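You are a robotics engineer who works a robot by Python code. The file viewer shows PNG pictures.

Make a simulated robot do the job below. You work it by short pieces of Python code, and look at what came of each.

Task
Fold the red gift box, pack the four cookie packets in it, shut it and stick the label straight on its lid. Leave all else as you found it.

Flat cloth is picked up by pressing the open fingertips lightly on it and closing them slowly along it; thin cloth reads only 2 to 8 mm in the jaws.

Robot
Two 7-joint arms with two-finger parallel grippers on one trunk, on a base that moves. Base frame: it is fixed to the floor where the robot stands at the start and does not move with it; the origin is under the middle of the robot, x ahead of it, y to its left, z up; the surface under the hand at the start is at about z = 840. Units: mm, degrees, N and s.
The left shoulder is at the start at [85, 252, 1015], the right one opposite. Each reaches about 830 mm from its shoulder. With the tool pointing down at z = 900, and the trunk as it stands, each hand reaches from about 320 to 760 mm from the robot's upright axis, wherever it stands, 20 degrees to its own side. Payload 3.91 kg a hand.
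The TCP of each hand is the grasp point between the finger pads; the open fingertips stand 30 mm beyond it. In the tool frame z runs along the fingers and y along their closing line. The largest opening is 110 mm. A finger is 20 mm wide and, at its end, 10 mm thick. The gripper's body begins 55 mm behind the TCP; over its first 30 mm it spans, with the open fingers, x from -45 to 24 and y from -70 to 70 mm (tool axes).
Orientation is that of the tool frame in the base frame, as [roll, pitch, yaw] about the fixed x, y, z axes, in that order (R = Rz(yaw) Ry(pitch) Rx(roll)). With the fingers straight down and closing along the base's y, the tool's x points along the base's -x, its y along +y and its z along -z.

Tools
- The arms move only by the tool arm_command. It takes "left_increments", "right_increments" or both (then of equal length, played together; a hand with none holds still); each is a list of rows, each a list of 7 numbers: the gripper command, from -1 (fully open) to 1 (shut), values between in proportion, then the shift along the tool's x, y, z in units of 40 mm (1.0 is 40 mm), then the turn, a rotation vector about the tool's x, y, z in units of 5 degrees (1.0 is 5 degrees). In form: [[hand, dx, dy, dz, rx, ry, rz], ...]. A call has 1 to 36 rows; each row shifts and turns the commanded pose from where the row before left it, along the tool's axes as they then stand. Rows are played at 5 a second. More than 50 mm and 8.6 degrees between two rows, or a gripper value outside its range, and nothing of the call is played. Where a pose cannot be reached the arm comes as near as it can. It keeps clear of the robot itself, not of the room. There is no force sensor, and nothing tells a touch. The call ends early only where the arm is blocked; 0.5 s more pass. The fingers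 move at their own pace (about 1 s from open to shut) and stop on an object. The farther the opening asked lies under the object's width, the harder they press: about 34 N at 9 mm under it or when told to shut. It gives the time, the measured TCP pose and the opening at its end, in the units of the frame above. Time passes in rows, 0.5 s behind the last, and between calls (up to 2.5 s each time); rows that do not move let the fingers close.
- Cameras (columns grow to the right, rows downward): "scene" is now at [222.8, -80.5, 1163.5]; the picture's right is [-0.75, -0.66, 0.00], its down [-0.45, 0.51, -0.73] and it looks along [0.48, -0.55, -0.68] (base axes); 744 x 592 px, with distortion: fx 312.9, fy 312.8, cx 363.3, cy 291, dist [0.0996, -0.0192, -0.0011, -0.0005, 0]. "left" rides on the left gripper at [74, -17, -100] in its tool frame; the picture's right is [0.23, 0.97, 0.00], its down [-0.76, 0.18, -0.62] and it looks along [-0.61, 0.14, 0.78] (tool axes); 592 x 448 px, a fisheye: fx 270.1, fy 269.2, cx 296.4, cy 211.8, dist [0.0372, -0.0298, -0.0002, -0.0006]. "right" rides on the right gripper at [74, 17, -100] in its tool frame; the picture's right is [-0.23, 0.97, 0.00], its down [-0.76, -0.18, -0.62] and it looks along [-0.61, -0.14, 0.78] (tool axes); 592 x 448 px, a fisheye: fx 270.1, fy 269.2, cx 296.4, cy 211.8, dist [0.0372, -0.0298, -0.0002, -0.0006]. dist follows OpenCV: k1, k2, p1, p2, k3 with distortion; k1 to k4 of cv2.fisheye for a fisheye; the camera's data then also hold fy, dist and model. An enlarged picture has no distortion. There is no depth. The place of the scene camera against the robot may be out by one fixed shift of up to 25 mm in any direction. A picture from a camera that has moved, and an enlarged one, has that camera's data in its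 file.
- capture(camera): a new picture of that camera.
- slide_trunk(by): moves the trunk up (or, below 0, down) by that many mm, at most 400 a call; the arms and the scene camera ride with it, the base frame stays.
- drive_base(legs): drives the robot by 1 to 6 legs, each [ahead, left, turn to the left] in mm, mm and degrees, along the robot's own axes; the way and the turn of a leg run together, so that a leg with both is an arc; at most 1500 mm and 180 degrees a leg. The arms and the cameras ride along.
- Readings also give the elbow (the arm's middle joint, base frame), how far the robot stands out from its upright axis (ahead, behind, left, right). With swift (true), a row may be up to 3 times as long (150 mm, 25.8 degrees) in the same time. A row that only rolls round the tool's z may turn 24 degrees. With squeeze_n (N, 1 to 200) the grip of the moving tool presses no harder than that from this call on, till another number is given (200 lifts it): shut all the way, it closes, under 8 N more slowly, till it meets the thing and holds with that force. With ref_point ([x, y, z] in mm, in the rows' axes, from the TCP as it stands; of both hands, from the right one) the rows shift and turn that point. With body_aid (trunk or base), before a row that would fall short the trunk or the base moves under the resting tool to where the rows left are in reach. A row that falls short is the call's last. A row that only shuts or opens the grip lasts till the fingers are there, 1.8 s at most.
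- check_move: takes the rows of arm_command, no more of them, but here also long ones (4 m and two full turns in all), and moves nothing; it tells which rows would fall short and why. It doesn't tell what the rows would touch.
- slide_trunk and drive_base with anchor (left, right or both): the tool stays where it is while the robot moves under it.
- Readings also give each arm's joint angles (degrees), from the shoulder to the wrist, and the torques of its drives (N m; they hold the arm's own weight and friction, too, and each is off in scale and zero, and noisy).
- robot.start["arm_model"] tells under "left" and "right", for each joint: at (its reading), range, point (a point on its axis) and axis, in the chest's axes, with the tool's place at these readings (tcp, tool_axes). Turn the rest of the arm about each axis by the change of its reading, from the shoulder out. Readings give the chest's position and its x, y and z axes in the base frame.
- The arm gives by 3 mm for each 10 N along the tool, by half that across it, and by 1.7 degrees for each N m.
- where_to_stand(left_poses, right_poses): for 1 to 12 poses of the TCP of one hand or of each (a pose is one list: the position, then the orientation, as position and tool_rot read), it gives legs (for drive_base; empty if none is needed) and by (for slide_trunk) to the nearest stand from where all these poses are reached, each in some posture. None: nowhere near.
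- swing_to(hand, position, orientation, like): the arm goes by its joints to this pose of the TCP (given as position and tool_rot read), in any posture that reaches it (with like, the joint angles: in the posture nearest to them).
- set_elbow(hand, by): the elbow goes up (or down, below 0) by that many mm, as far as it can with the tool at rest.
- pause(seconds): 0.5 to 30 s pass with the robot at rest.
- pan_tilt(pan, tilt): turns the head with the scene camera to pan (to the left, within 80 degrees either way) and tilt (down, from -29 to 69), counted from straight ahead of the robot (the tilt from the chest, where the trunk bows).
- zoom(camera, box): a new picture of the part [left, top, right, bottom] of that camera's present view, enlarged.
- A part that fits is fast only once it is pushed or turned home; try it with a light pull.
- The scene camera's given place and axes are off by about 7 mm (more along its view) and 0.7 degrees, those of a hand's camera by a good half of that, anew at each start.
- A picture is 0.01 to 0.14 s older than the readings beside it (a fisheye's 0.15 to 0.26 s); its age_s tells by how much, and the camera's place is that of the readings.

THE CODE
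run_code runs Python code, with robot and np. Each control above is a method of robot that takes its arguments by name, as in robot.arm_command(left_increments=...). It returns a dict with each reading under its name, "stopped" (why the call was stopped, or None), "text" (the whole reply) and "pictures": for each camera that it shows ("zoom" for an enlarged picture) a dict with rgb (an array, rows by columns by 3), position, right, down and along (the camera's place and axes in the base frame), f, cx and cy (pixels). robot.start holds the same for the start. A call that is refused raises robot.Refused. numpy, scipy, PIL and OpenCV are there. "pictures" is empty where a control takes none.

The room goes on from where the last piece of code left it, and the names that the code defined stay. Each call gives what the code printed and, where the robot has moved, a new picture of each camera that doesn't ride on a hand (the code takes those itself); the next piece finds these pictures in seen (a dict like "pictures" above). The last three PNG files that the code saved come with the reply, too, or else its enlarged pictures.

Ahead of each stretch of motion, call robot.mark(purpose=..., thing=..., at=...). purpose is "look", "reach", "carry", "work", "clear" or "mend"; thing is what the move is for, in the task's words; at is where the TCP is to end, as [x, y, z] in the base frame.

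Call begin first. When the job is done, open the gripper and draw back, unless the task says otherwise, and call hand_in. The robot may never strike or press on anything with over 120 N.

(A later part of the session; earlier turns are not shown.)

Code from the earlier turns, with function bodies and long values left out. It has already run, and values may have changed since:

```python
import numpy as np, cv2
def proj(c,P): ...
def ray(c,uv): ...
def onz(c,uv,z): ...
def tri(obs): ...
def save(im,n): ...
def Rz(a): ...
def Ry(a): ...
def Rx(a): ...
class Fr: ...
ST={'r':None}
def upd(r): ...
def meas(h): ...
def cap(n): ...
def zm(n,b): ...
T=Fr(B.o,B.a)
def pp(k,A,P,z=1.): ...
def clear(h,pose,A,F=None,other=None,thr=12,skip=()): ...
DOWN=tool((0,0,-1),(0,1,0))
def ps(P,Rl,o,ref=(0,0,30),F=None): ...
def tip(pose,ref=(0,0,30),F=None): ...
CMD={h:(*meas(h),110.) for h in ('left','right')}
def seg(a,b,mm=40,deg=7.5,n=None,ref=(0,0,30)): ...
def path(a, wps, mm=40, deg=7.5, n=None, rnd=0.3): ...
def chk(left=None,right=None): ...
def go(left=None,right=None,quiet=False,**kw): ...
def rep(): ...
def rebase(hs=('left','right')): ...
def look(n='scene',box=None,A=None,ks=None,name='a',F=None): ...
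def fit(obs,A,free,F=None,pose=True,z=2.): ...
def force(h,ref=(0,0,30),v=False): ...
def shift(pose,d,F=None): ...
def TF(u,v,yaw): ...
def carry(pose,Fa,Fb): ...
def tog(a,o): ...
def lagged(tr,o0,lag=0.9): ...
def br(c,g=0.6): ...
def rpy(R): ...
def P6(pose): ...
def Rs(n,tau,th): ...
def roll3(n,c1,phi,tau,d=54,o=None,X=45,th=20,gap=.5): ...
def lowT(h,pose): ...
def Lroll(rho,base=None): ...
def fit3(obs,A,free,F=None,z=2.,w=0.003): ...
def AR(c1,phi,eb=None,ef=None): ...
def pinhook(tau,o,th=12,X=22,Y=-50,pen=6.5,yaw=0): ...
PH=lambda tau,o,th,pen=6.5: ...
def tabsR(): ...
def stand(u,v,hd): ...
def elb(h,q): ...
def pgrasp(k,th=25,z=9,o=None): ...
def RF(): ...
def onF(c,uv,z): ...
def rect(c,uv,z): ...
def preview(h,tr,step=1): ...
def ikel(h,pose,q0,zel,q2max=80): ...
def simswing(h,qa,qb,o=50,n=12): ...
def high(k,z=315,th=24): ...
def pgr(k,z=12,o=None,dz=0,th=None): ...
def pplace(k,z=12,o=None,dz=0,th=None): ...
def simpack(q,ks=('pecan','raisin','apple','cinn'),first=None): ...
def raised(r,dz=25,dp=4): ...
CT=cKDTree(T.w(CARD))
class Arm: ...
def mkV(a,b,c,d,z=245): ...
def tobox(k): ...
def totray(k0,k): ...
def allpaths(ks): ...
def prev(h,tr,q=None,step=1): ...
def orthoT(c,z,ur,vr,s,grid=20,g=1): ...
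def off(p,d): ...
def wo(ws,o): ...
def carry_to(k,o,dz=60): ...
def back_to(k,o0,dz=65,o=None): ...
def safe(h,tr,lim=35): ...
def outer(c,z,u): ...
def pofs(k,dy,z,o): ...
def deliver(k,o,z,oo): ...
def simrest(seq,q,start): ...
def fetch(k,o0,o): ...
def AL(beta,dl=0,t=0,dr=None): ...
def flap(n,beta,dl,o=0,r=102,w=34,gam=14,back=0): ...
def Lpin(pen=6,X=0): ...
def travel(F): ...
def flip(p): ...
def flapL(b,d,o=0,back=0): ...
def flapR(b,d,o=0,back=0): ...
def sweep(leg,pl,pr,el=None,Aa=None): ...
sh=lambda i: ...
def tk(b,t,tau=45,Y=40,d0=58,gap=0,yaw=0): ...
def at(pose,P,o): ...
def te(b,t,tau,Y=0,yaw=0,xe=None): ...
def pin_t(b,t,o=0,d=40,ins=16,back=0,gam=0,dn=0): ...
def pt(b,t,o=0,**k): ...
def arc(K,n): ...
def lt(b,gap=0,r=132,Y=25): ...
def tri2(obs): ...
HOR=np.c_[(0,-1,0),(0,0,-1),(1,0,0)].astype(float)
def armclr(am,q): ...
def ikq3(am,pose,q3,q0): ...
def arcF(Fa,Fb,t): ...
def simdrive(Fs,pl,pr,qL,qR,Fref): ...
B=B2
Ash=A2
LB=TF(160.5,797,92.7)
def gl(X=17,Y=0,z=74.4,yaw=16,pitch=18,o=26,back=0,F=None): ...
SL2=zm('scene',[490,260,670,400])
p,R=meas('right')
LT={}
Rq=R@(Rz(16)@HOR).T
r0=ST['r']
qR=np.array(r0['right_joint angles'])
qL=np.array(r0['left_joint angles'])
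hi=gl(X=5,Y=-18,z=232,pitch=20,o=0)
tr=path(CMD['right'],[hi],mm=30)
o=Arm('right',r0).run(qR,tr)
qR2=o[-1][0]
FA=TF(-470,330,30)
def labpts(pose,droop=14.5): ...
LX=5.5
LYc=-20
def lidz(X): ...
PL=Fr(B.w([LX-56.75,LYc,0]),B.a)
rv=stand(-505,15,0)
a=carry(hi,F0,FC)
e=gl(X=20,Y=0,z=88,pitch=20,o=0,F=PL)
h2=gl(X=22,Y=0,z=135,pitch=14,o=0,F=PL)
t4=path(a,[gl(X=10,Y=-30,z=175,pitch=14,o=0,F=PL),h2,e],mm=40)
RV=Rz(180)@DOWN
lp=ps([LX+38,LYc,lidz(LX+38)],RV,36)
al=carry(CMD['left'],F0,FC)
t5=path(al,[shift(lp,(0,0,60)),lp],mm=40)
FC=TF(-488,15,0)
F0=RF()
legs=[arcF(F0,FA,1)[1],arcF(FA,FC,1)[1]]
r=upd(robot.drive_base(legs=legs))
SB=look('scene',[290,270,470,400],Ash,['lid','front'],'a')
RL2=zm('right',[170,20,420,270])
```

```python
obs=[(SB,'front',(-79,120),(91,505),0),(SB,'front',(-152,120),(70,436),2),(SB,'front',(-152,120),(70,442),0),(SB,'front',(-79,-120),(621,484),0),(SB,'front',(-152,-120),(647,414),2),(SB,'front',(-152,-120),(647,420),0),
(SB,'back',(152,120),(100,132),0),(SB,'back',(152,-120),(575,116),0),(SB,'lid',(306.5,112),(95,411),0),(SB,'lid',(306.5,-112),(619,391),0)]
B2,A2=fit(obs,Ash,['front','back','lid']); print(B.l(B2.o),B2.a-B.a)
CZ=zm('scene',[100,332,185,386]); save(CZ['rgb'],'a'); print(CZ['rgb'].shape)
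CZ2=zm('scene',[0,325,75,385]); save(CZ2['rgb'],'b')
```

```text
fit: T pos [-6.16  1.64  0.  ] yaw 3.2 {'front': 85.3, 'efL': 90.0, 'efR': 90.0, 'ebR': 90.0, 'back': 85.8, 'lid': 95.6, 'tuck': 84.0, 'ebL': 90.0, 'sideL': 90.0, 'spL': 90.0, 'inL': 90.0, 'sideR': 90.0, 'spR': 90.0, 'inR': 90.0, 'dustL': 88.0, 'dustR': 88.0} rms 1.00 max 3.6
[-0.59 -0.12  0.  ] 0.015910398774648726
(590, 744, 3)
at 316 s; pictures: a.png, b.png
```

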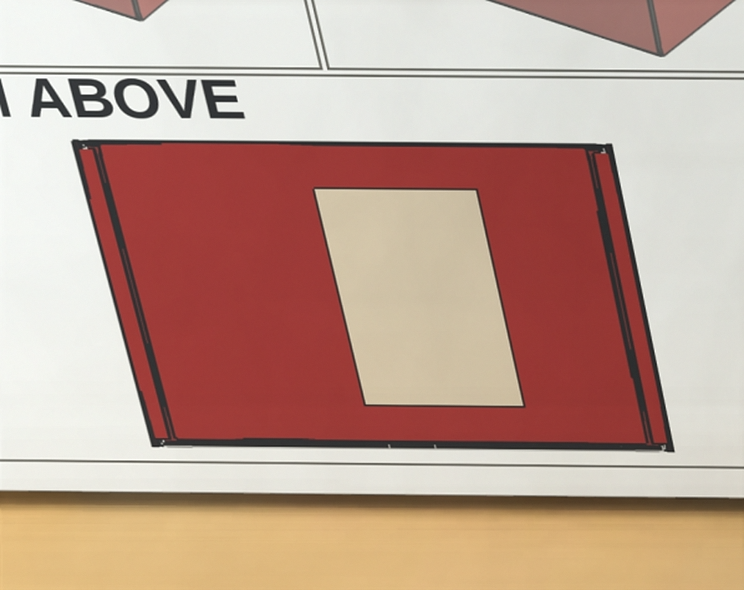

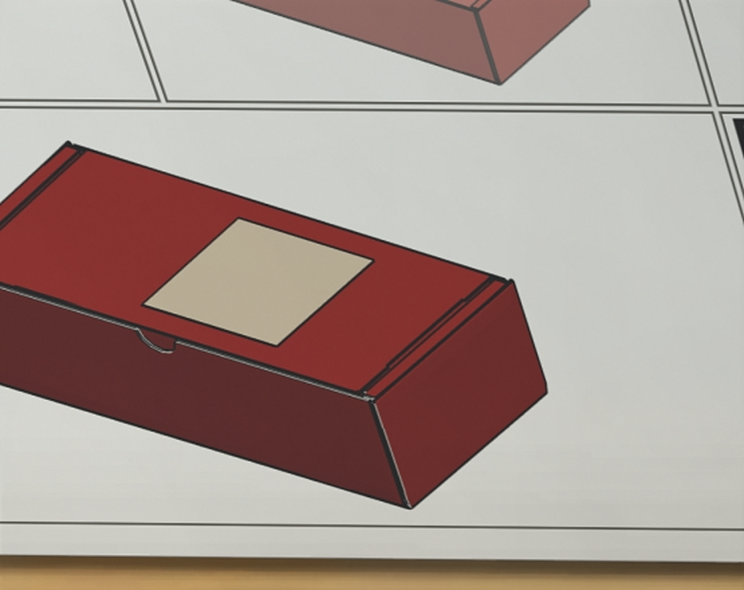

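```python
H=cv2.getPerspectiveTransform(np.float32([(73,141),(612,145),(674,451),(151,446)]),np.float32([(80.5,124.5),(80.5,-124.5),(-80.5,-124.5),(-80.5,124.5)]))
Lc=cv2.perspectiveTransform(np.float32([[(314,189),(478,189),(525,407),(365,405)]]),H)[0]; print(Lc.round(1),Lc.mean(0))
B=B2; Ash=A2; print(pp('lid',Ash,[(152,0),(306.5,0)],-0.35).round(1))
r0=ST['r']; qR=np.array(r0['right_joint angles']); qL=np.array(r0['left_joint angles'])
LX=5.5; LYc=-20.3; PL=Fr(B.w([LX-56.75,LYc,0]),B.a)
h2=gl(X=22,Y=0,z=135,pitch=14,o=0,F=PL)
a=CMD['right']
for nm,wp in [('a',[gl(X=10,Y=-30,z=175,pitch=14,o=0,F=PL)]),('b',[gl(X=15,Y=-130,z=185,pitch=8,yaw=25,o=0,F=PL)]),('c',[gl(X=15,Y=-130,z=185,pitch=20,yaw=25,o=0,F=PL)]),('d',[gl(X=15,Y=-130,z=185,pitch=14,yaw=25,o=0,F=PL)])]:
    t4=path(a,wp+[h2],mm=36); o=Arm('right',r0).run(qR,t4); print(nm,len(t4),round(max(x[1] for x in o)))
    print([ (int(x[0][4]),int(x[0][5])) for x in o], o[-1][0].round())
```

```text
[[ 56.7  17.9]
 [ 57.4 -58.3]
 [-57.4 -58.1]
 [-57.2  17.6]] [ -0.12 -20.22]
[[ 84.3   0.   75.2]
 [-70.2   0.   71.3]]
a 12 40
[(3, 24), (11, 14), (37, 5), (84, 5), (97, 15), (138, 39), (143, 52), (148, 64), (153, 73), (157, 80), (160, 84), (159, 84)] [  88.   23. -128.  121.  160.   84. -148.]
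b 12 5
[(5, 25), (17, 17), (47, 11), (96, 14), (116, 24), (124, 36), (130, 47), (135, 57), (141, 65), (146, 71), (152, 77), (156, 81)] [  81.   27. -120.  121.  157.   81. -155.]
c 12 21
[(1, 25), (6, 15), (24, 7), (24, 1), (-17, -13), (-21, -24), (-19, -34), (-19, -43), (-20, -52), (-23, -59), (-26, -66), (-29, -71)] [ 58.  34. -95. 121. -29. -72.   5.]
d 12 27
[(3, 25), (12, 16), (38, 8), (84, 8), (126, 20), (133, 32), (138, 44), (143, 54), (147, 63), (151, 71), (154, 77), (157, 82)] [  83.   26. -123.  121.  158.   82. -153.]
at 316 s; pictures: none, as the robot has not moved
```

```python
am=Arm('right',r0); best=[]
for pm in (20,22,24,26,28):
  for ym in (16,25,35):
    for Ym in (-130,-200):
        t4=path(a,[gl(X=15,Y=Ym,z=195,pitch=pm,yaw=ym,o=0,F=PL),h2],mm=34); o=am.run(qR,t4); Qs=np.array([qR]+[x[0] for x in o])
        best.append((round(np.abs(np.diff(Qs,axis=0)).max(),1),round(max(x[1] for x in o),1),pm,ym,Ym,Qs[-1].round().astype(int).tolist()))
best.sort(); print(*best[:8],sep='\n')
```

```text
(np.float64(9.4), np.float64(0.1), 26, 25, -130, [64, 33, -102, 121, -28, -74, 10])
(np.float64(9.8), np.float64(0.0), 26, 35, -200, [49, 34, -85, 121, -31, -68, -3])
(np.float64(9.9), np.float64(0.0), 26, 25, -200, [57, 34, -94, 121, -30, -71, 3])
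(np.float64(10.8), np.float64(0.0), 26, 35, -130, [55, 34, -92, 121, -30, -70, 2])
(np.float64(11.6), np.float64(0.0), 28, 16, -130, [46, 33, -82, 121, -31, -66, -6])
(np.float64(11.9), np.float64(0.0), 26, 16, -130, [68, 32, -107, 121, -27, -76, 13])
(np.float64(15.4), np.float64(0.0), 28, 16, -200, [38, 32, -73, 121, -31, -62, -13])
(np.float64(15.8), np.float64(0.0), 26, 16, -200, [73, 31, -112, 121, -26, -78, 17])
at 316 s; pictures: none, as the robot has not moved
```

```python
t4=path(a,[gl(X=15,Y=-200,z=200,pitch=26,yaw=25,o=0,F=PL),h2],mm=34)
RV=Ry(-3)@Rz(180)@DOWN
lh=ps([LX+36,70,135],RV,34); t5=lagged(path(CMD['left'],[lh],mm=30,n=len(t4)-1),0)
print([B.l(labpts(x))[:,2].min().round() for x in t4]); print([clear('left',x,Ash,other=y,thr=15) for x,y in zip(t5,t4)])
ok=safe('left',t5); rr=chk(t5,t4)
if ok and 'every row' in rr['text']:
    robot.mark(purpose='carry',thing='label',at=gl(X=20,z=88,pitch=20,F=PL)[0].tolist())
    go(t5,t4)
    SL2=zm('scene',[320,270,470,390]); save(SL2['rgb'],'a'); RL2=zm('right',[170,20,420,270]); save(RL2['rgb'],'b'); LL2=cap('left'); save(LL2['rgb'],'c')
```

```text
[np.float64(178.0), np.float64(171.0), np.float64(163.0), np.float64(156.0), np.float64(149.0), np.float64(142.0), np.float64(135.0), np.float64(128.0), np.float64(121.0), np.float64(114.0), np.float64(107.0), np.float64(101.0), np.float64(94.0)]
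[[], [], [], [], [], [], [], [], [], [], [], [], []]
arm clr 167 hand clr 162 margin 16 err 0 end [107, 11, -118, 76, -76, 66, 63]
13 rows: every row is in reach
left tip [ 41.54  73.08 139.44] err [0.09 3.28 4.44] rot err 0.5 open 34.2 q [107.0, 12.0, -117.0, 76.0, -76.0, 67.0, 63.0] elbow [-154.  307.  462.]
right tip [-27.93 -18.57 141.01] err [1.3  1.72 5.92] rot err 0.2 open 0.0 q [41.0, 32.0, -76.0, 122.0, -30.0, -64.0, -11.0] elbow [-304. -392.  179.]
at 320 s; pictures: scene, a.png, b.png, c.png
```

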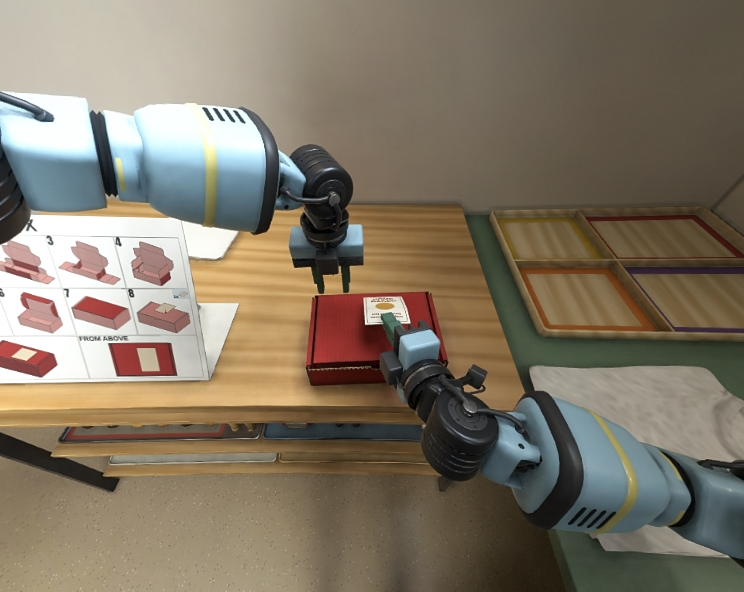

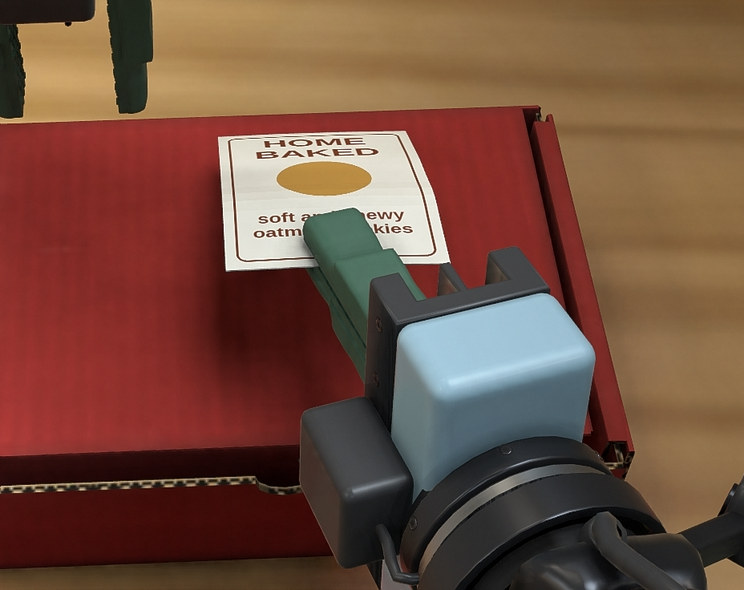

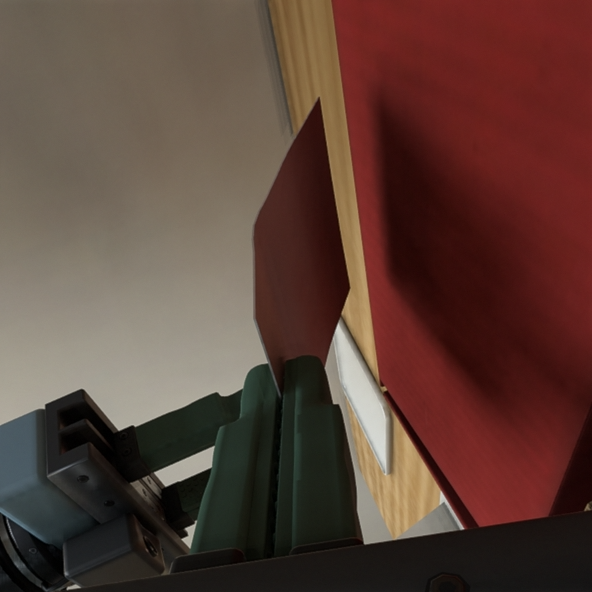

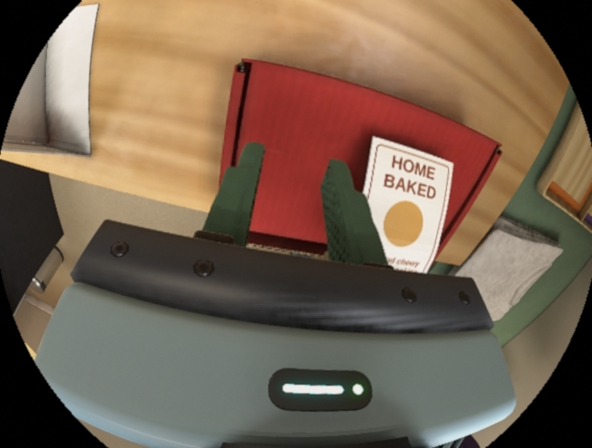

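```python
LL2=zm('left',[340,100,520,280]); save(LL2['rgb'],'a')
SL3=zm('scene',[355,288,419,336]); save(SL3['rgb'],'b')
print(B.l(LL2['position']),B.l(SL3['position']),B.l(RL2['position']))
```

```text
[107.83  90.16 274.42] [-351.61   30.33  570.39] [-133.54 -123.2   145.64]
at 320 s; pictures: a.png, b.png
```

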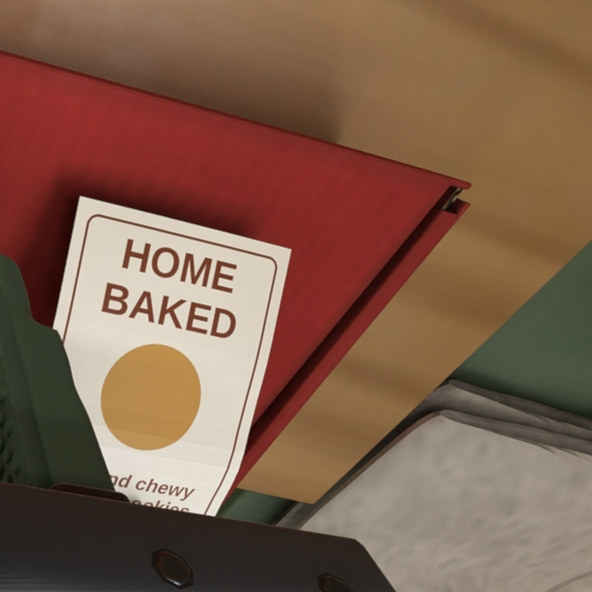

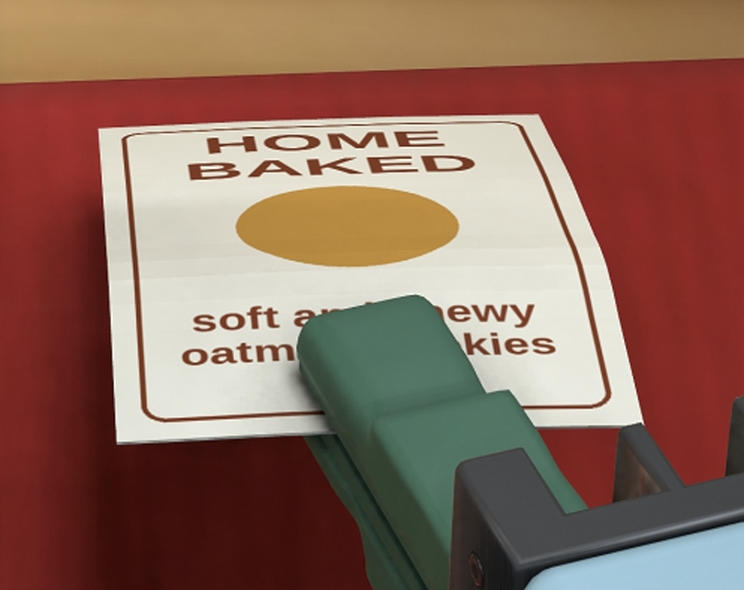

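```python
p,R=meas('right'); Rq=R@(Rz(16)@HOR).T; tp=p+R[:,2]*30
print('strip axes in box',(B.R.T@Rq).round(3))
for k,o in [('top left',[(SL3,(98,128)),(LL2,(80,196)),(RL2,(350,287))]),('top right',[(SL3,(539,114)),(LL2,(292,249)),(RL2,(319,97))])]:
    X,e=tri(o); X2,e2=tri(o[:2]); print(k,B.l(X).round(1),e,'| scene+left',B.l(X2).round(1),e2,'strip',((X-tp)@Rq).round(1))
for k,a_ in [('free left',(117,443)),('free right',(644,425))]:
    d=ray(SL3,a_)[0]@Rq; o=(SL3['position']-tp)@Rq; s=o-d*o[2]/d[2]; print(k,s.round(1),B.l(tp+Rq@s).round(1))
zl=T.o[2]+75.2
print('hinge by scene',[B.l(onz(SL3,u,zl)).round(1) for u in [(0,84),(744,58)]],'by left',[B.l(onz(LL2,u,zl)).round(1) for u in [(0,51),(471,184)]])
```

```text
strip axes in box [[ 0.97  0.    0.24]
 [ 0.    1.   -0.  ]
 [-0.24  0.    0.97]]
top left [58.9 17.2 93.2] [1.4, 0.9, 1.0] | scene+left [58.4 17.8 94.4] [0.9, 0.9] strip [ 95.7  35.7 -25.7]
top right [ 58.4 -59.3  93.7] [1.5, 1.1, 0.9] | scene+left [ 58.1 -58.4  95. ] [1.0, 1.0] strip [ 95.1 -40.8 -25.2]
free left [-18.1  37.9   0. ] [-45.5  19.3 145.4]
free right [-18.  -37.7   0. ] [-45.4 -56.3 145.2]
hinge by scene [array([[85.7, 35.5, 75.2]]), array([[  86. , -100. ,   75.2]])] by left [array([[89.2, 51. , 75.2]]), array([[  88.8, -122.7,   75.2]])]
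at 320 s; pictures: none, as the robot has not moved
```

```python
PB=Fr(B.o,B.a+0.4)
OF=np.array([-1.2,-1.6,-5.0])
def lb(X,z,pitch,o=0,Y=-19.2): return shift(gl(X=X,Y=Y,z=z,pitch=pitch,o=o,F=PB),OF)
tr=seg(CMD['right'],lb(-27.8,113,6),n=4)
print([clear('right',x,Ash,thr=15) for x in tr+[lb(-31.5,88+5,18)]])
go([CMD['left']],tr)
SL3=zm('scene',[355,292,419,340]); save(SL3['rgb'],'b'); RL2=zm('right',[200,40,420,260]); save(br(RL2,0.7),'c'); LL2=zm('left',[340,100,520,280]); save(LL2['rgb'],'a')
```

```text
[[], [], [], [], ['front/fing:14', 'lid/tip:7', 'lid/fing:10', 'tuck/fing:13']]
left tip [ 41.48  72.86 139.24] err [0.03 3.07 4.24] rot err 0.5 open 34.2 q [107.0, 12.0, -117.0, 76.0, -76.0, 67.0, 63.0] elbow [-155.  311.  462.]
right tip [-27.06 -19.49 114.82] err [1.76 1.64 6.79] rot err 0.3 open 0.1 q [36.0, 32.0, -77.0, 114.0, -48.0, -58.0, -2.0] elbow [-327. -388.  162.]
at 321 s; pictures: scene, b.png, c.png, a.png
```

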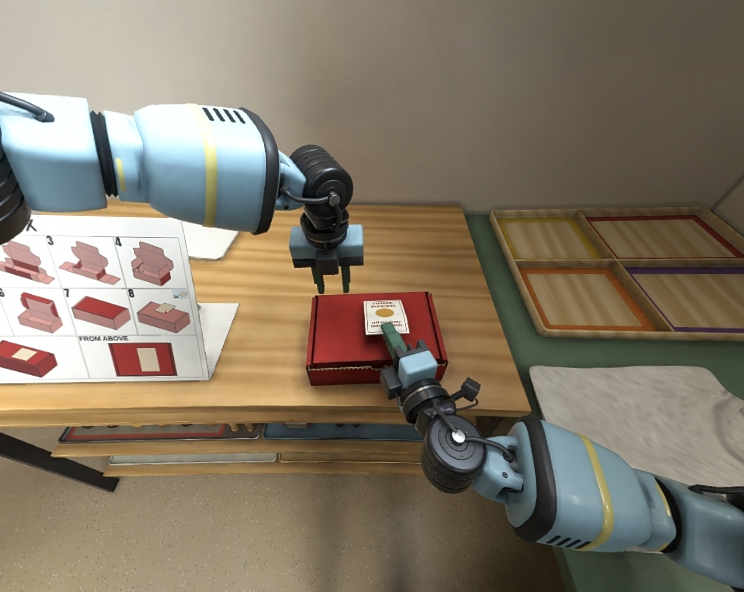

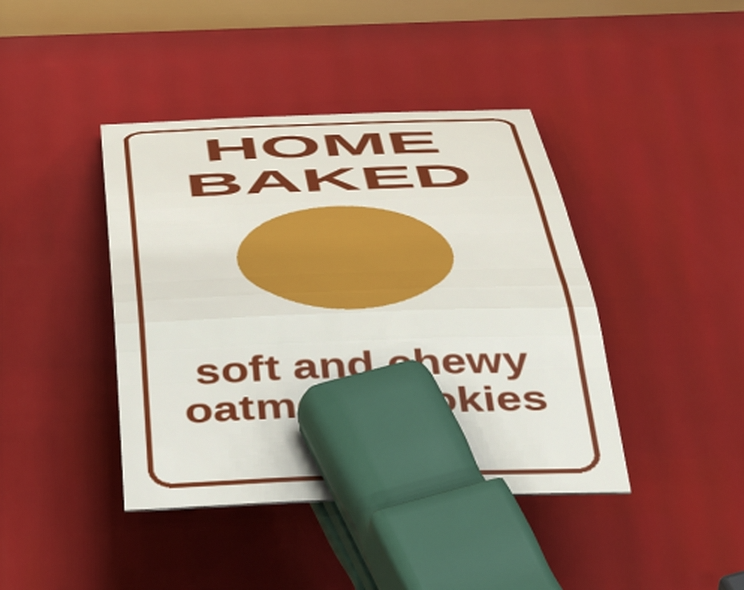

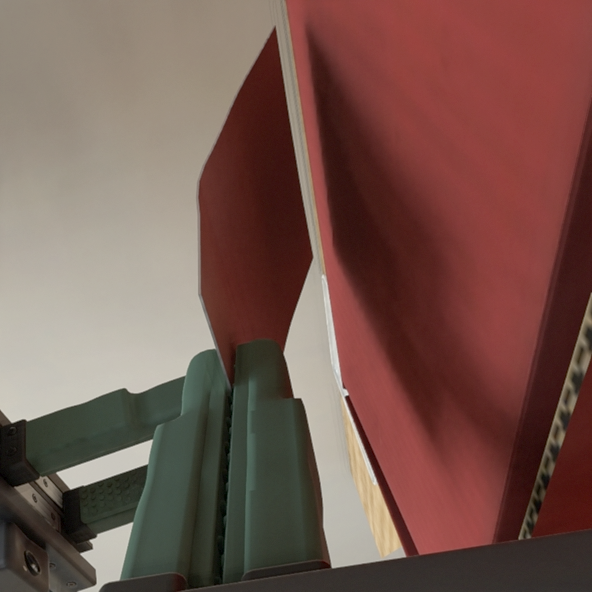

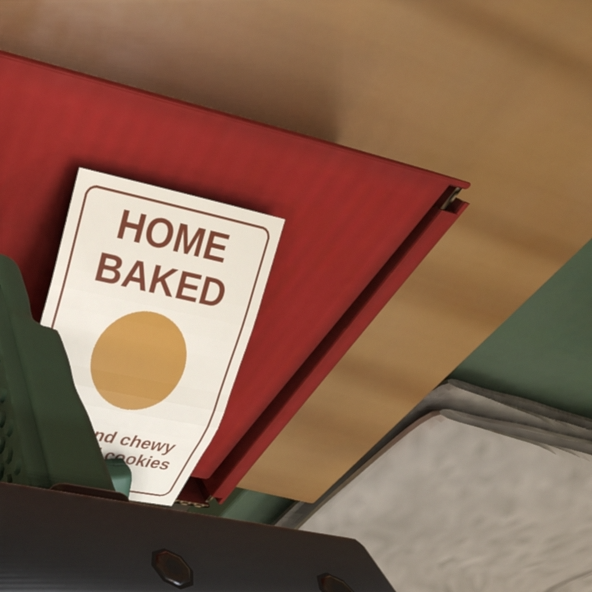

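```python
p,R=meas('right'); Rq=R@(Rz(16)@HOR).T; tp=p+R[:,2]*30
LLc=dict(LL2); LLc['position']=LL2['position']-B.R@np.array([3.1,-2.2,0])
for k,o in [('top left',[(SL3,(100,125)),(LLc,(79,167)),(RL2,(312,258))]),('top right',[(SL3,(529,109)),(LLc,(285,219)),(RL2,(276,27))])]:
    X,e=tri(o); X2,e2=tri(o[:2]); print(k,B.l(X).round(1),e,'| scene+left',B.l(X2).round(1),e2,'strip',((X2-tp)@Rq).round(1))
for k,a_ in [('free left',(124,511)),('free right',(631,492))]:
    d=ray(SL3,a_)[0]@Rq; o=(SL3['position']-tp)@Rq; s=o-d*o[2]/d[2]; print(k,s.round(1),B.l(tp+Rq@s).round(1))
```

```text
top left [61.1 17.  79.8] [1.3, 0.8, 2.0] | scene+left [60.4 17.8 79.9] [0.4, 0.4] strip [ 90.7  37.1 -25.7]
top right [ 60.9 -59.2  80.1] [1.7, 1.0, 1.0] | scene+left [ 60.4 -58.2  81.2] [1.1, 1.1] strip [ 90.4 -39.  -24.3]
free left [-18.8  37.9   0. ] [-45.9  18.3 116.8]
free right [-18.7 -37.9   0. ] [-45.6 -57.4 116.7]
at 321 s; pictures: none, as the robot has not moved
```

```python
OL=np.array([0,-2.0,-4.0])
def lpz(X,dz,o=34,Y=-20.2): return shift(ps([X,Y,lidz(X)+dz],RV,o),OL)
tr=[lb(-26.3,108,6),lb(-28.3,102,8),lb(-30.3,96,12),lb(-31.6,90,16),lb(-32.2,84.5,18)]
tl=path(CMD['left'],[lpz(43,50,Y=-5),lpz(43,24)],n=6)
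print([clear('left',x,Ash,other=tr[-1],thr=10) for x in tl+[lpz(43,0),lpz(8,0)]])
go(tl,tr)
SL3=zm('scene',[345,285,435,355]); save(SL3['rgb'],'b'); RL2=zm('right',[200,30,420,250]); save(br(RL2,0.7),'c'); LL2=zm('left',[160,60,440,280]); save(LL2['rgb'],'a')
```

```text
[[], [], [], [], [], [], ['lid/tip:-3'], ['lid/tip:-3', 'HAND/F+:26']]
left tip [ 43.58 -18.64  99.94] err [0.63 3.72 5.7 ] rot err 0.3 open 34.2 q [99.0, -4.0, -116.0, 57.0, -76.0, 68.0, 62.0] elbow [-152.  215.  415.]
right tip [-31.09 -19.32  84.96] err [2.12 1.78 5.39] rot err 0.3 open 0.1 q [37.0, 32.0, -76.0, 116.0, -32.0, -59.0, -7.0] elbow [-316. -386.  164.]
at 323 s; pictures: scene, b.png, c.png, a.png
```

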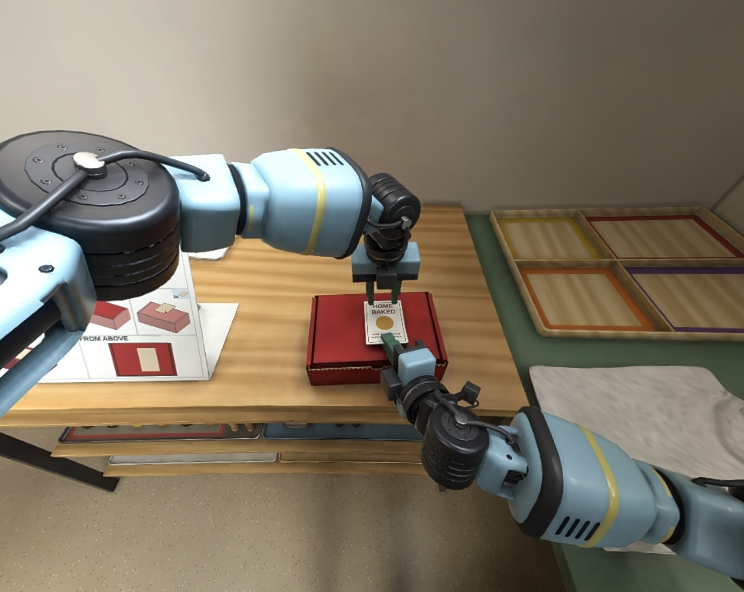

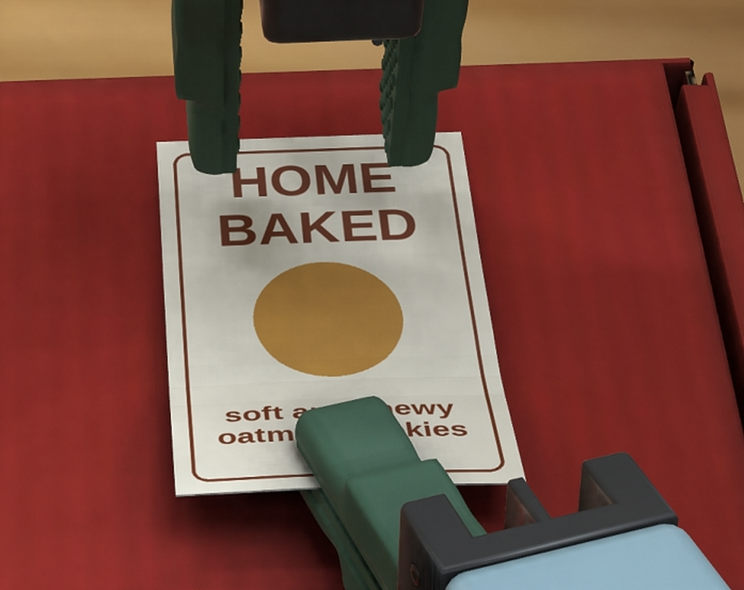

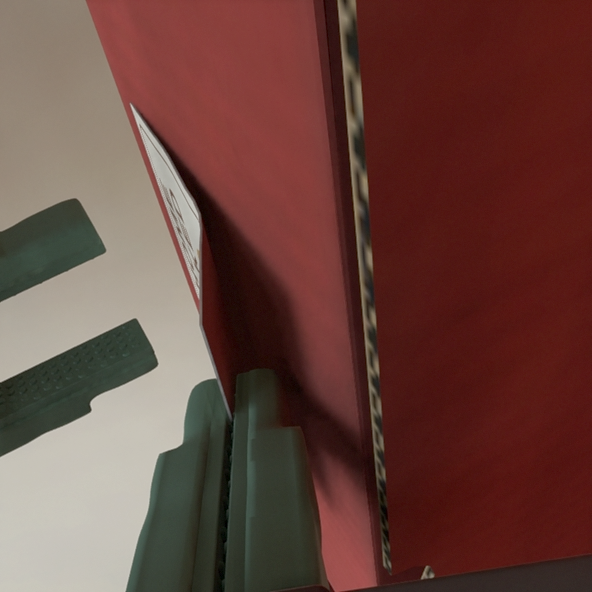

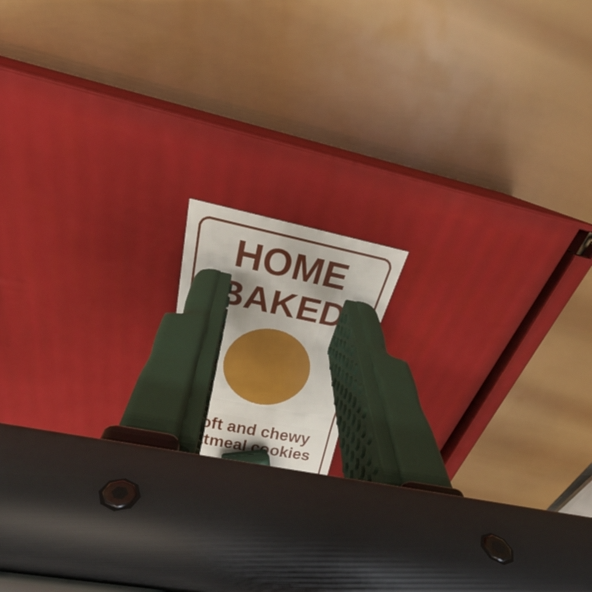

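```python
zl=T.o[2]+74.9
a1,a2=[B.l(onz(SL3,u,zl))[0] for u in [(156,142),(461,132)]]; h1,h2_=[B.l(onz(SL3,u,zl+.3))[0] for u in [(0,82),(690,59)]]
print('scene: far corners',a1.round(1),a2.round(1),'hinge',h1.round(1),h2_.round(1),'angle',np.degrees(np.arctan2(a1[0]-a2[0],a1[1]-a2[1]))-np.degrees(np.arctan2(h1[0]-h2_[0],h1[1]-h2_[1])))
a1,a2=[B.l(onz(LL2,u,zl))[0] for u in [(190,199),(408,252)]]; h1,h2_=[B.l(onz(LL2,u,zl+.3))[0] for u in [(0,67),(585,231)]]
print('left: far corners',a1.round(1),a2.round(1),'hinge',h1.round(1),h2_.round(1),'angle',np.degrees(np.arctan2(a1[0]-a2[0],a1[1]-a2[1]))-np.degrees(np.arctan2(h1[0]-h2_[0],h1[1]-h2_[1])))
print([B.l(onz(SL3,u,T.o[2]+90.5))[0].round(1) for u in [(175,496),(526,484)]], force('left'))
```

```text
scene: far corners [64.  17.5 74.9] [ 64.  -58.6  74.9] hinge [85.4 56.4 75.2] [  85.5 -119.8   75.2] angle 0.07721011823773924
left: far corners [65.8 16.7 74.9] [ 65.8 -60.3  74.9] hinge [88.7 72.3 75.2] [  87.  -117.5   75.2] angle -0.5161940376184405
[array([-48.7,  17.6,  90.5]), array([-48.9, -58.3,  90.5])] [ 1.93 -0.01 -4.36]
at 323 s; pictures: none, as the robot has not moved
```

```python
OL=np.array([0,-3.3,-5.0])
robot.mark(purpose='work',thing='label',at=lpz(45,-4)[0].tolist())
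go([lpz(44,11),lpz(44.5,3),lpz(44.5,-2),lpz(44.5,-5)],[CMD['right']])
print(force('left'),force('right'))
SL3=zm('scene',[345,285,435,355]); save(SL3['rgb'],'b'); RL2=zm('right',[200,30,420,250]); save(br(RL2,0.7),'c')
```

```text
left tip [ 45.72 -22.42  75.64] err [ 1.27  1.18 11.37] rot err 0.3 open 34.5 q [96.0, -6.0, -116.0, 53.0, -77.0, 67.0, 60.0] elbow [-156.  204.  398.]
right tip [-31.96 -19.59  83.66] err [1.26 1.5  4.09] rot err 0.3 open 0.1 q [37.0, 32.0, -76.0, 116.0, -32.0, -59.0, -7.0] elbow [-321. -391.  165.]
[  3.21  -1.58 -17.32] [-6.02  0.13  2.54]
at 324 s; pictures: scene, b.png, c.png
```

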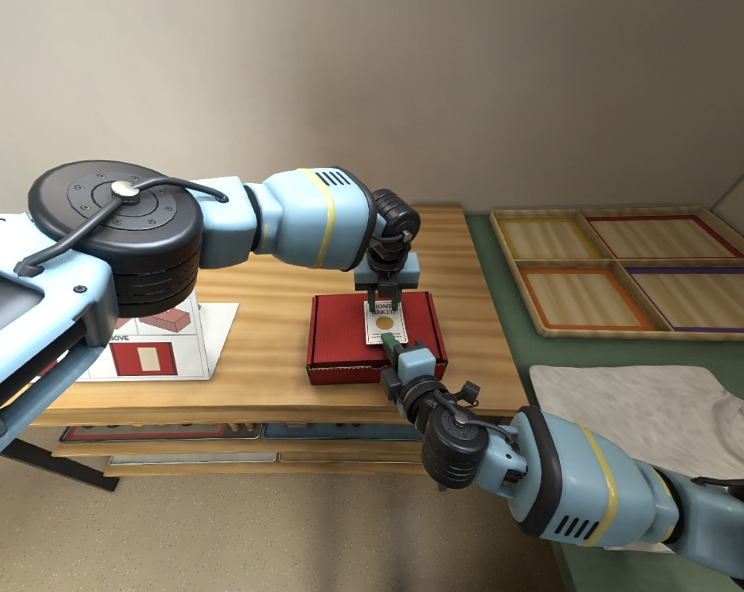

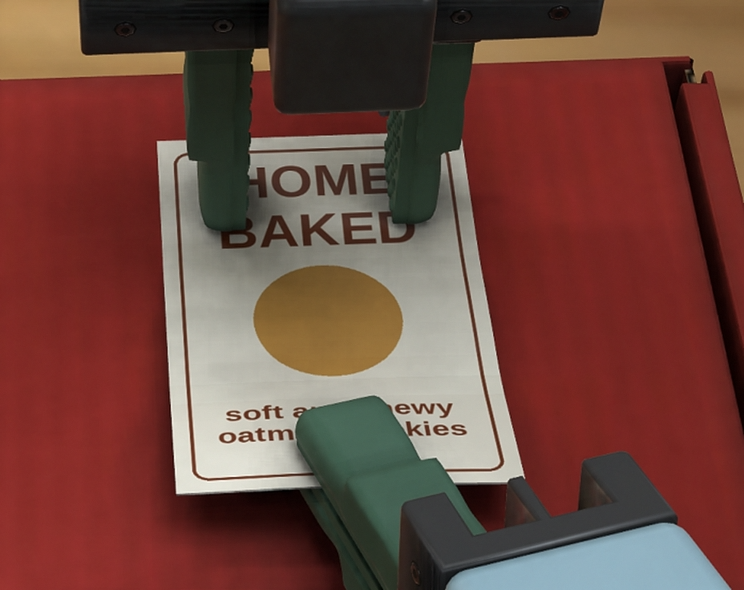

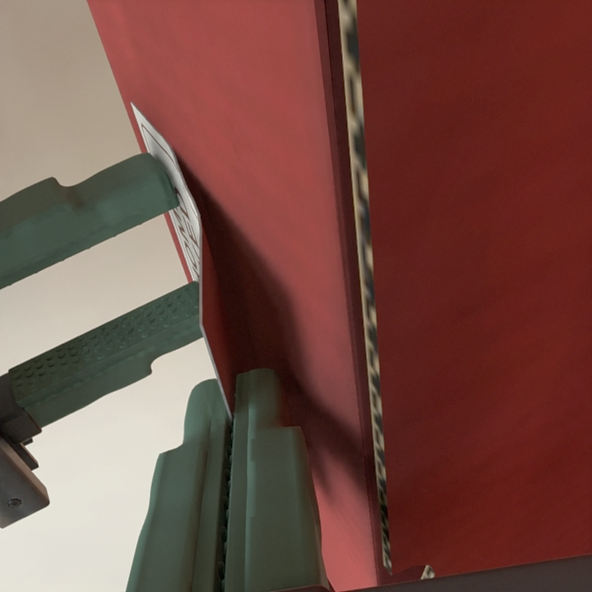

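```python
R0=shift(tog(CMD['right'],9),(0,0,2.5))
bk=lambda d,o=9:(R0[0]-R0[1][:,2]*d,R0[1],o)
robot.mark(purpose='clear',thing='label',at=bk(40)[0].tolist())
go([CMD['left']],[tog(CMD['right'],9),R0,R0,bk(6),bk(14),bk(24),bk(38)])
print(force('left'),force('right'))
SL3=zm('scene',[345,285,435,365]); save(SL3['rgb'],'b'); RL2=zm('right',[200,30,420,250]); save(br(RL2,0.7),'c')
```

```text
left tip [ 45.79 -22.47  75.74] err [ 1.29  1.08 11.47] rot err 0.2 open 34.5 q [96.0, -6.0, -116.0, 53.0, -77.0, 67.0, 60.0] elbow [-155.  204.  399.]
right tip [-65.01 -29.55  97.86] err [2.88 2.26 4.5 ] rot err 0.3 open 8.2 q [36.0, 36.0, -78.0, 123.0, -34.0, -63.0, -8.0] elbow [-333. -404.  169.]
[  3.42  -1.47 -16.12] [-2.37  0.88  1.34]
at 327 s; pictures: scene, b.png, c.png
```

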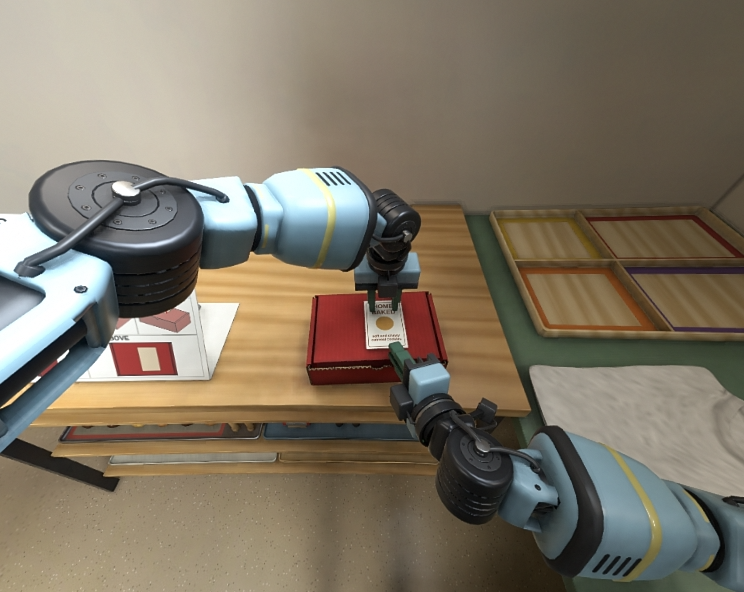

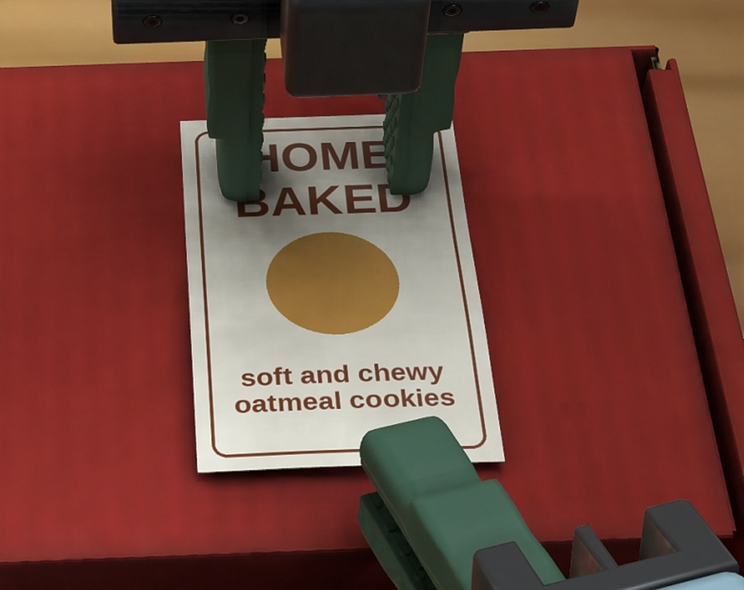

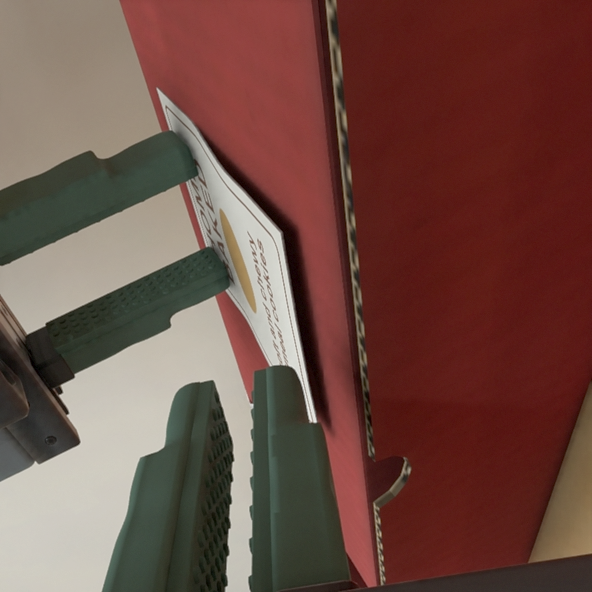

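```python
Rr=gl(X=-85,Y=-200,z=135,pitch=18,yaw=40,o=60,F=PB)
tr=path(CMD['right'],[gl(X=-80,Y=-70,z=108,pitch=18,yaw=20,o=14,F=PB),Rr],mm=30,n=8)
OL=np.array([-1,-1.5,-5.0])
def dab(X0,X1,pen): return [lpz(X0,6),lpz(X0*0.7+X1*0.3,17),lpz(X0*0.2+X1*0.8,17),lpz(X1,8),lpz(X1,1),lpz(X1,-pen+1.5),lpz(X1,-pen),lpz(X1,-pen)]
tl=dab(45,7,5.0)
print([clear('right',y,Ash,other=x,thr=12) for x,y in zip(tl,tr)]); safe('right',tr); rr=chk(tl,tr)
if 'every row' in rr['text']:
    robot.mark(purpose='work',thing='label',at=lpz(7,-5)[0].tolist())
    go(tl,tr); print(force('left'))
    SL3=zm('scene',[345,285,435,365]); save(SL3['rgb'],'b'); c0=cap('right'); uv=proj(c0,B.w([[5,-20,75]]))[0]; RL2=zm('right',[uv[0]-55,uv[1]-55,uv[0]+55,uv[1]+55]); save(br(RL2,0.7),'c')
```

```text
[[], [], [], [], [], [], [], []]
arm clr 446 hand clr 360 margin 14 err 11 end [-4, 61, -19, 123, -86, 8, 55]
8 rows: every row is in reach
left tip [  6.57 -19.22  73.94] err [ 0.57  2.53 10.54] rot err 0.3 open 34.4 q [100.0, -3.0, -119.0, 68.0, -79.0, 63.0, 71.0] elbow [-151.  228.  421.]
right tip [ -83.46 -198.32  139.83] err [0.13 2.34 5.  ] rot err 0.4 open 60.1 q [7.0, 70.0, -34.0, 124.0, -73.0, -1.0, 47.0] elbow [-449. -544.  289.]
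[  3.48  -2.05 -18.12]
at 329 s; pictures: scene, b.png, c.png
```

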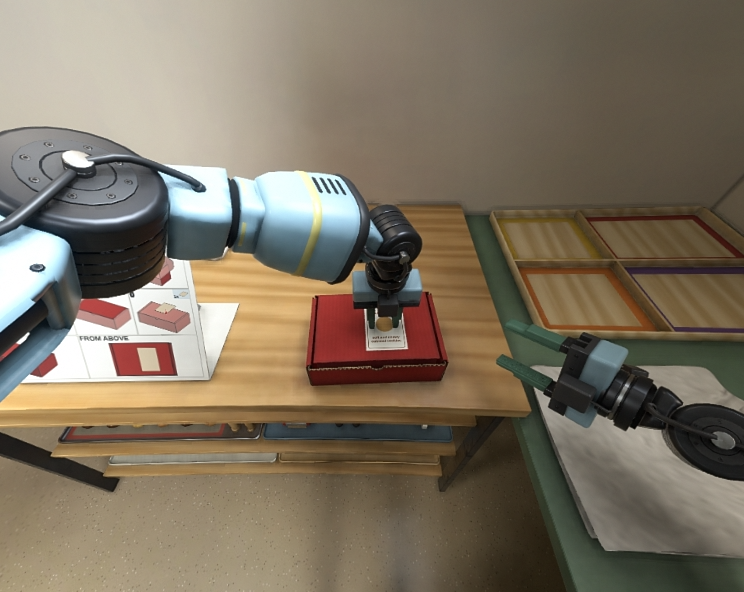

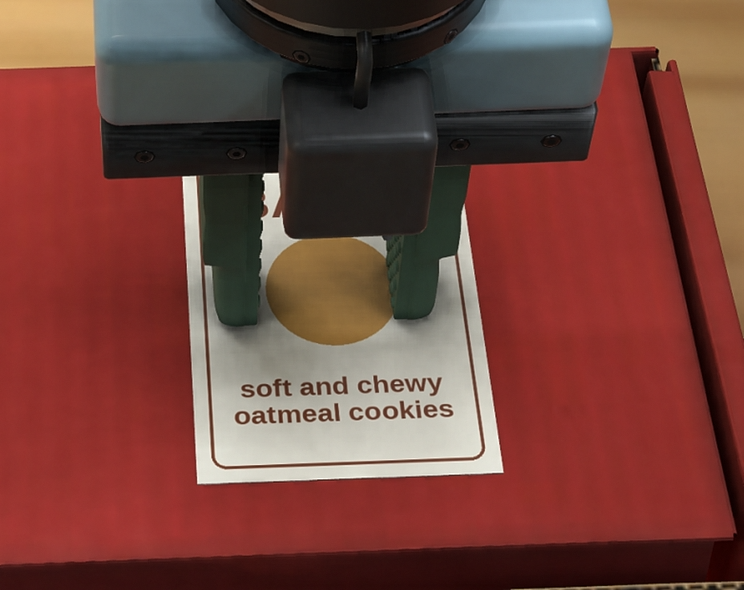

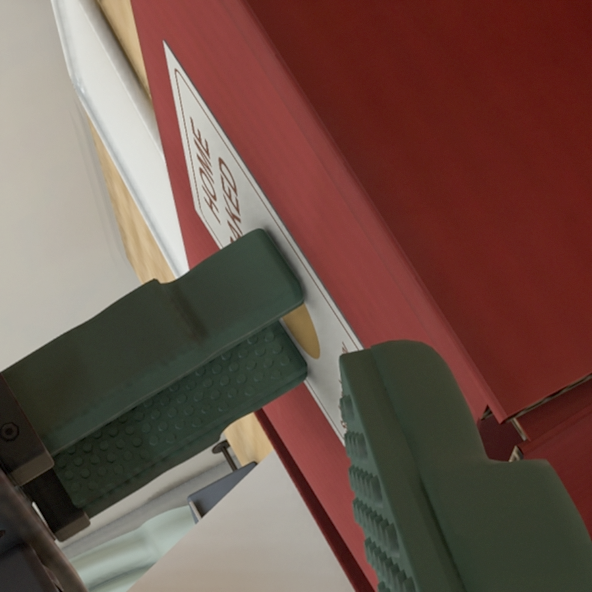

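```python
robot.mark(purpose='work',thing='label',at=lpz(-32,-5)[0].tolist())
go(dab(7,-32,5.5),[CMD['right']]); print(force('left'))
SL3=zm('scene',[345,285,435,365]); save(SL3['rgb'],'b'); RL2=zm('right',[uv[0]-60,uv[1]-60,uv[0]+60,uv[1]+60]); save(br(RL2,0.7),'c'); LL2=zm('left',[160,30,440,280]); save(LL2['rgb'],'a')
```

```text
left tip [-31.54 -18.8   72.64] err [ 1.46  2.95 10.65] rot err 0.2 open 34.4 q [102.0, -1.0, -120.0, 78.0, -81.0, 61.0, 79.0] elbow [-150.  237.  432.]
right tip [ -83.05 -198.14  140.13] err [0.5  2.52 5.2 ] rot err 0.3 open 60.1 q [6.0, 70.0, -34.0, 124.0, -72.0, -1.0, 47.0] elbow [-447. -543.  286.]
[  2.01  -1.44 -15.48]
at 331 s; pictures: scene, b.png, c.png, a.png
```

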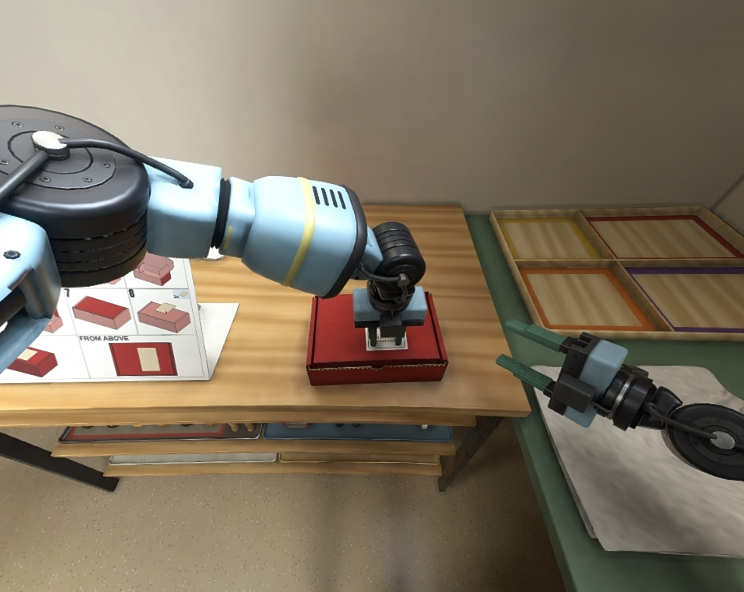

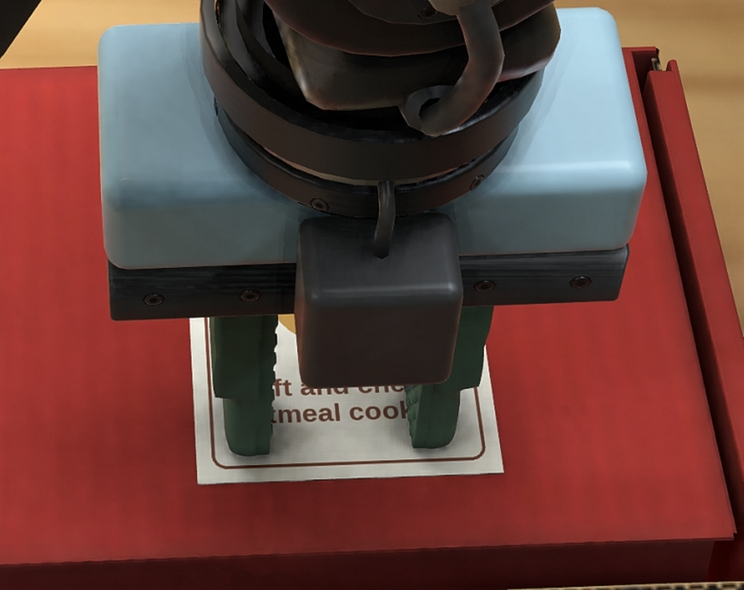

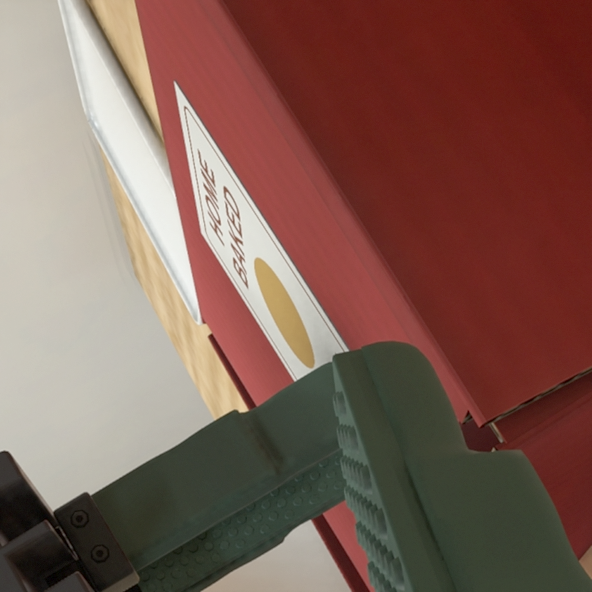

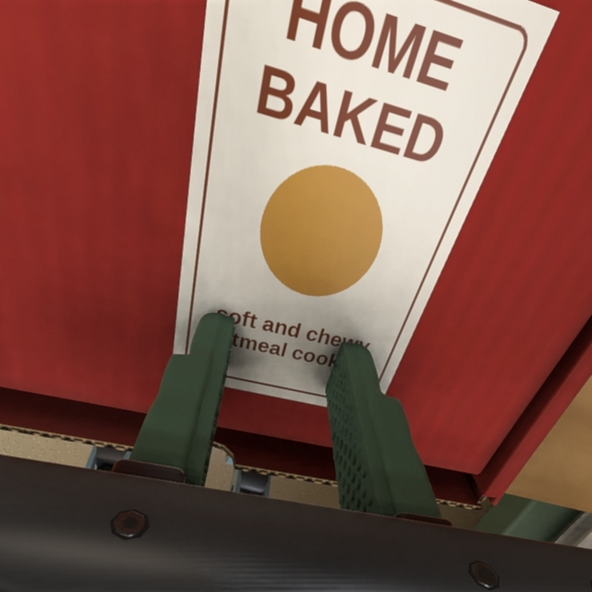

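```python
Lr=ps([-75,130,215],Rx(-10)@RV,70)
tl=path(CMD['left'],[lpz(-33,40),Lr],mm=32)
if safe('left',tl):
    robot.mark(purpose='clear',thing='gift box with label',at=Lr[0].tolist())
    go(tl,[CMD['right']])
    SF=zm('scene',[295,280,460,395]); save(SF['rgb'],'a')
    RL2=zm('right',[uv[0]-80,uv[1]-80,uv[0]+80,uv[1]+80]); save(br(RL2,0.7),'c')
    c0=cap('left'); u2=proj(c0,B.w([[0,-10,75]]))[0]; LF=zm('left',[u2[0]-110,max(u2[1]-100,0),min(u2[0]+110,592),u2[1]+100]); save(br(LF,0.8),'b')
```

```text
arm clr 214 hand clr 151 margin 22 err 0 end [121, 35, -116, 115, -78, 61, 77]
left tip [-75.1  133.75 218.7 ] err [-0.13  3.74  3.7 ] rot err 0.1 open 70.5 q [121.0, 36.0, -116.0, 115.0, -77.0, 62.0, 76.0] elbow [-216.  440.  523.]
right tip [ -83.48 -198.46  140.34] err [0.05 2.23 5.4 ] rot err 0.3 open 60.1 q [6.0, 70.0, -34.0, 124.0, -72.0, -1.0, 47.0] elbow [-451. -544.  289.]
at 334 s; pictures: scene, a.png, c.png, b.png
```

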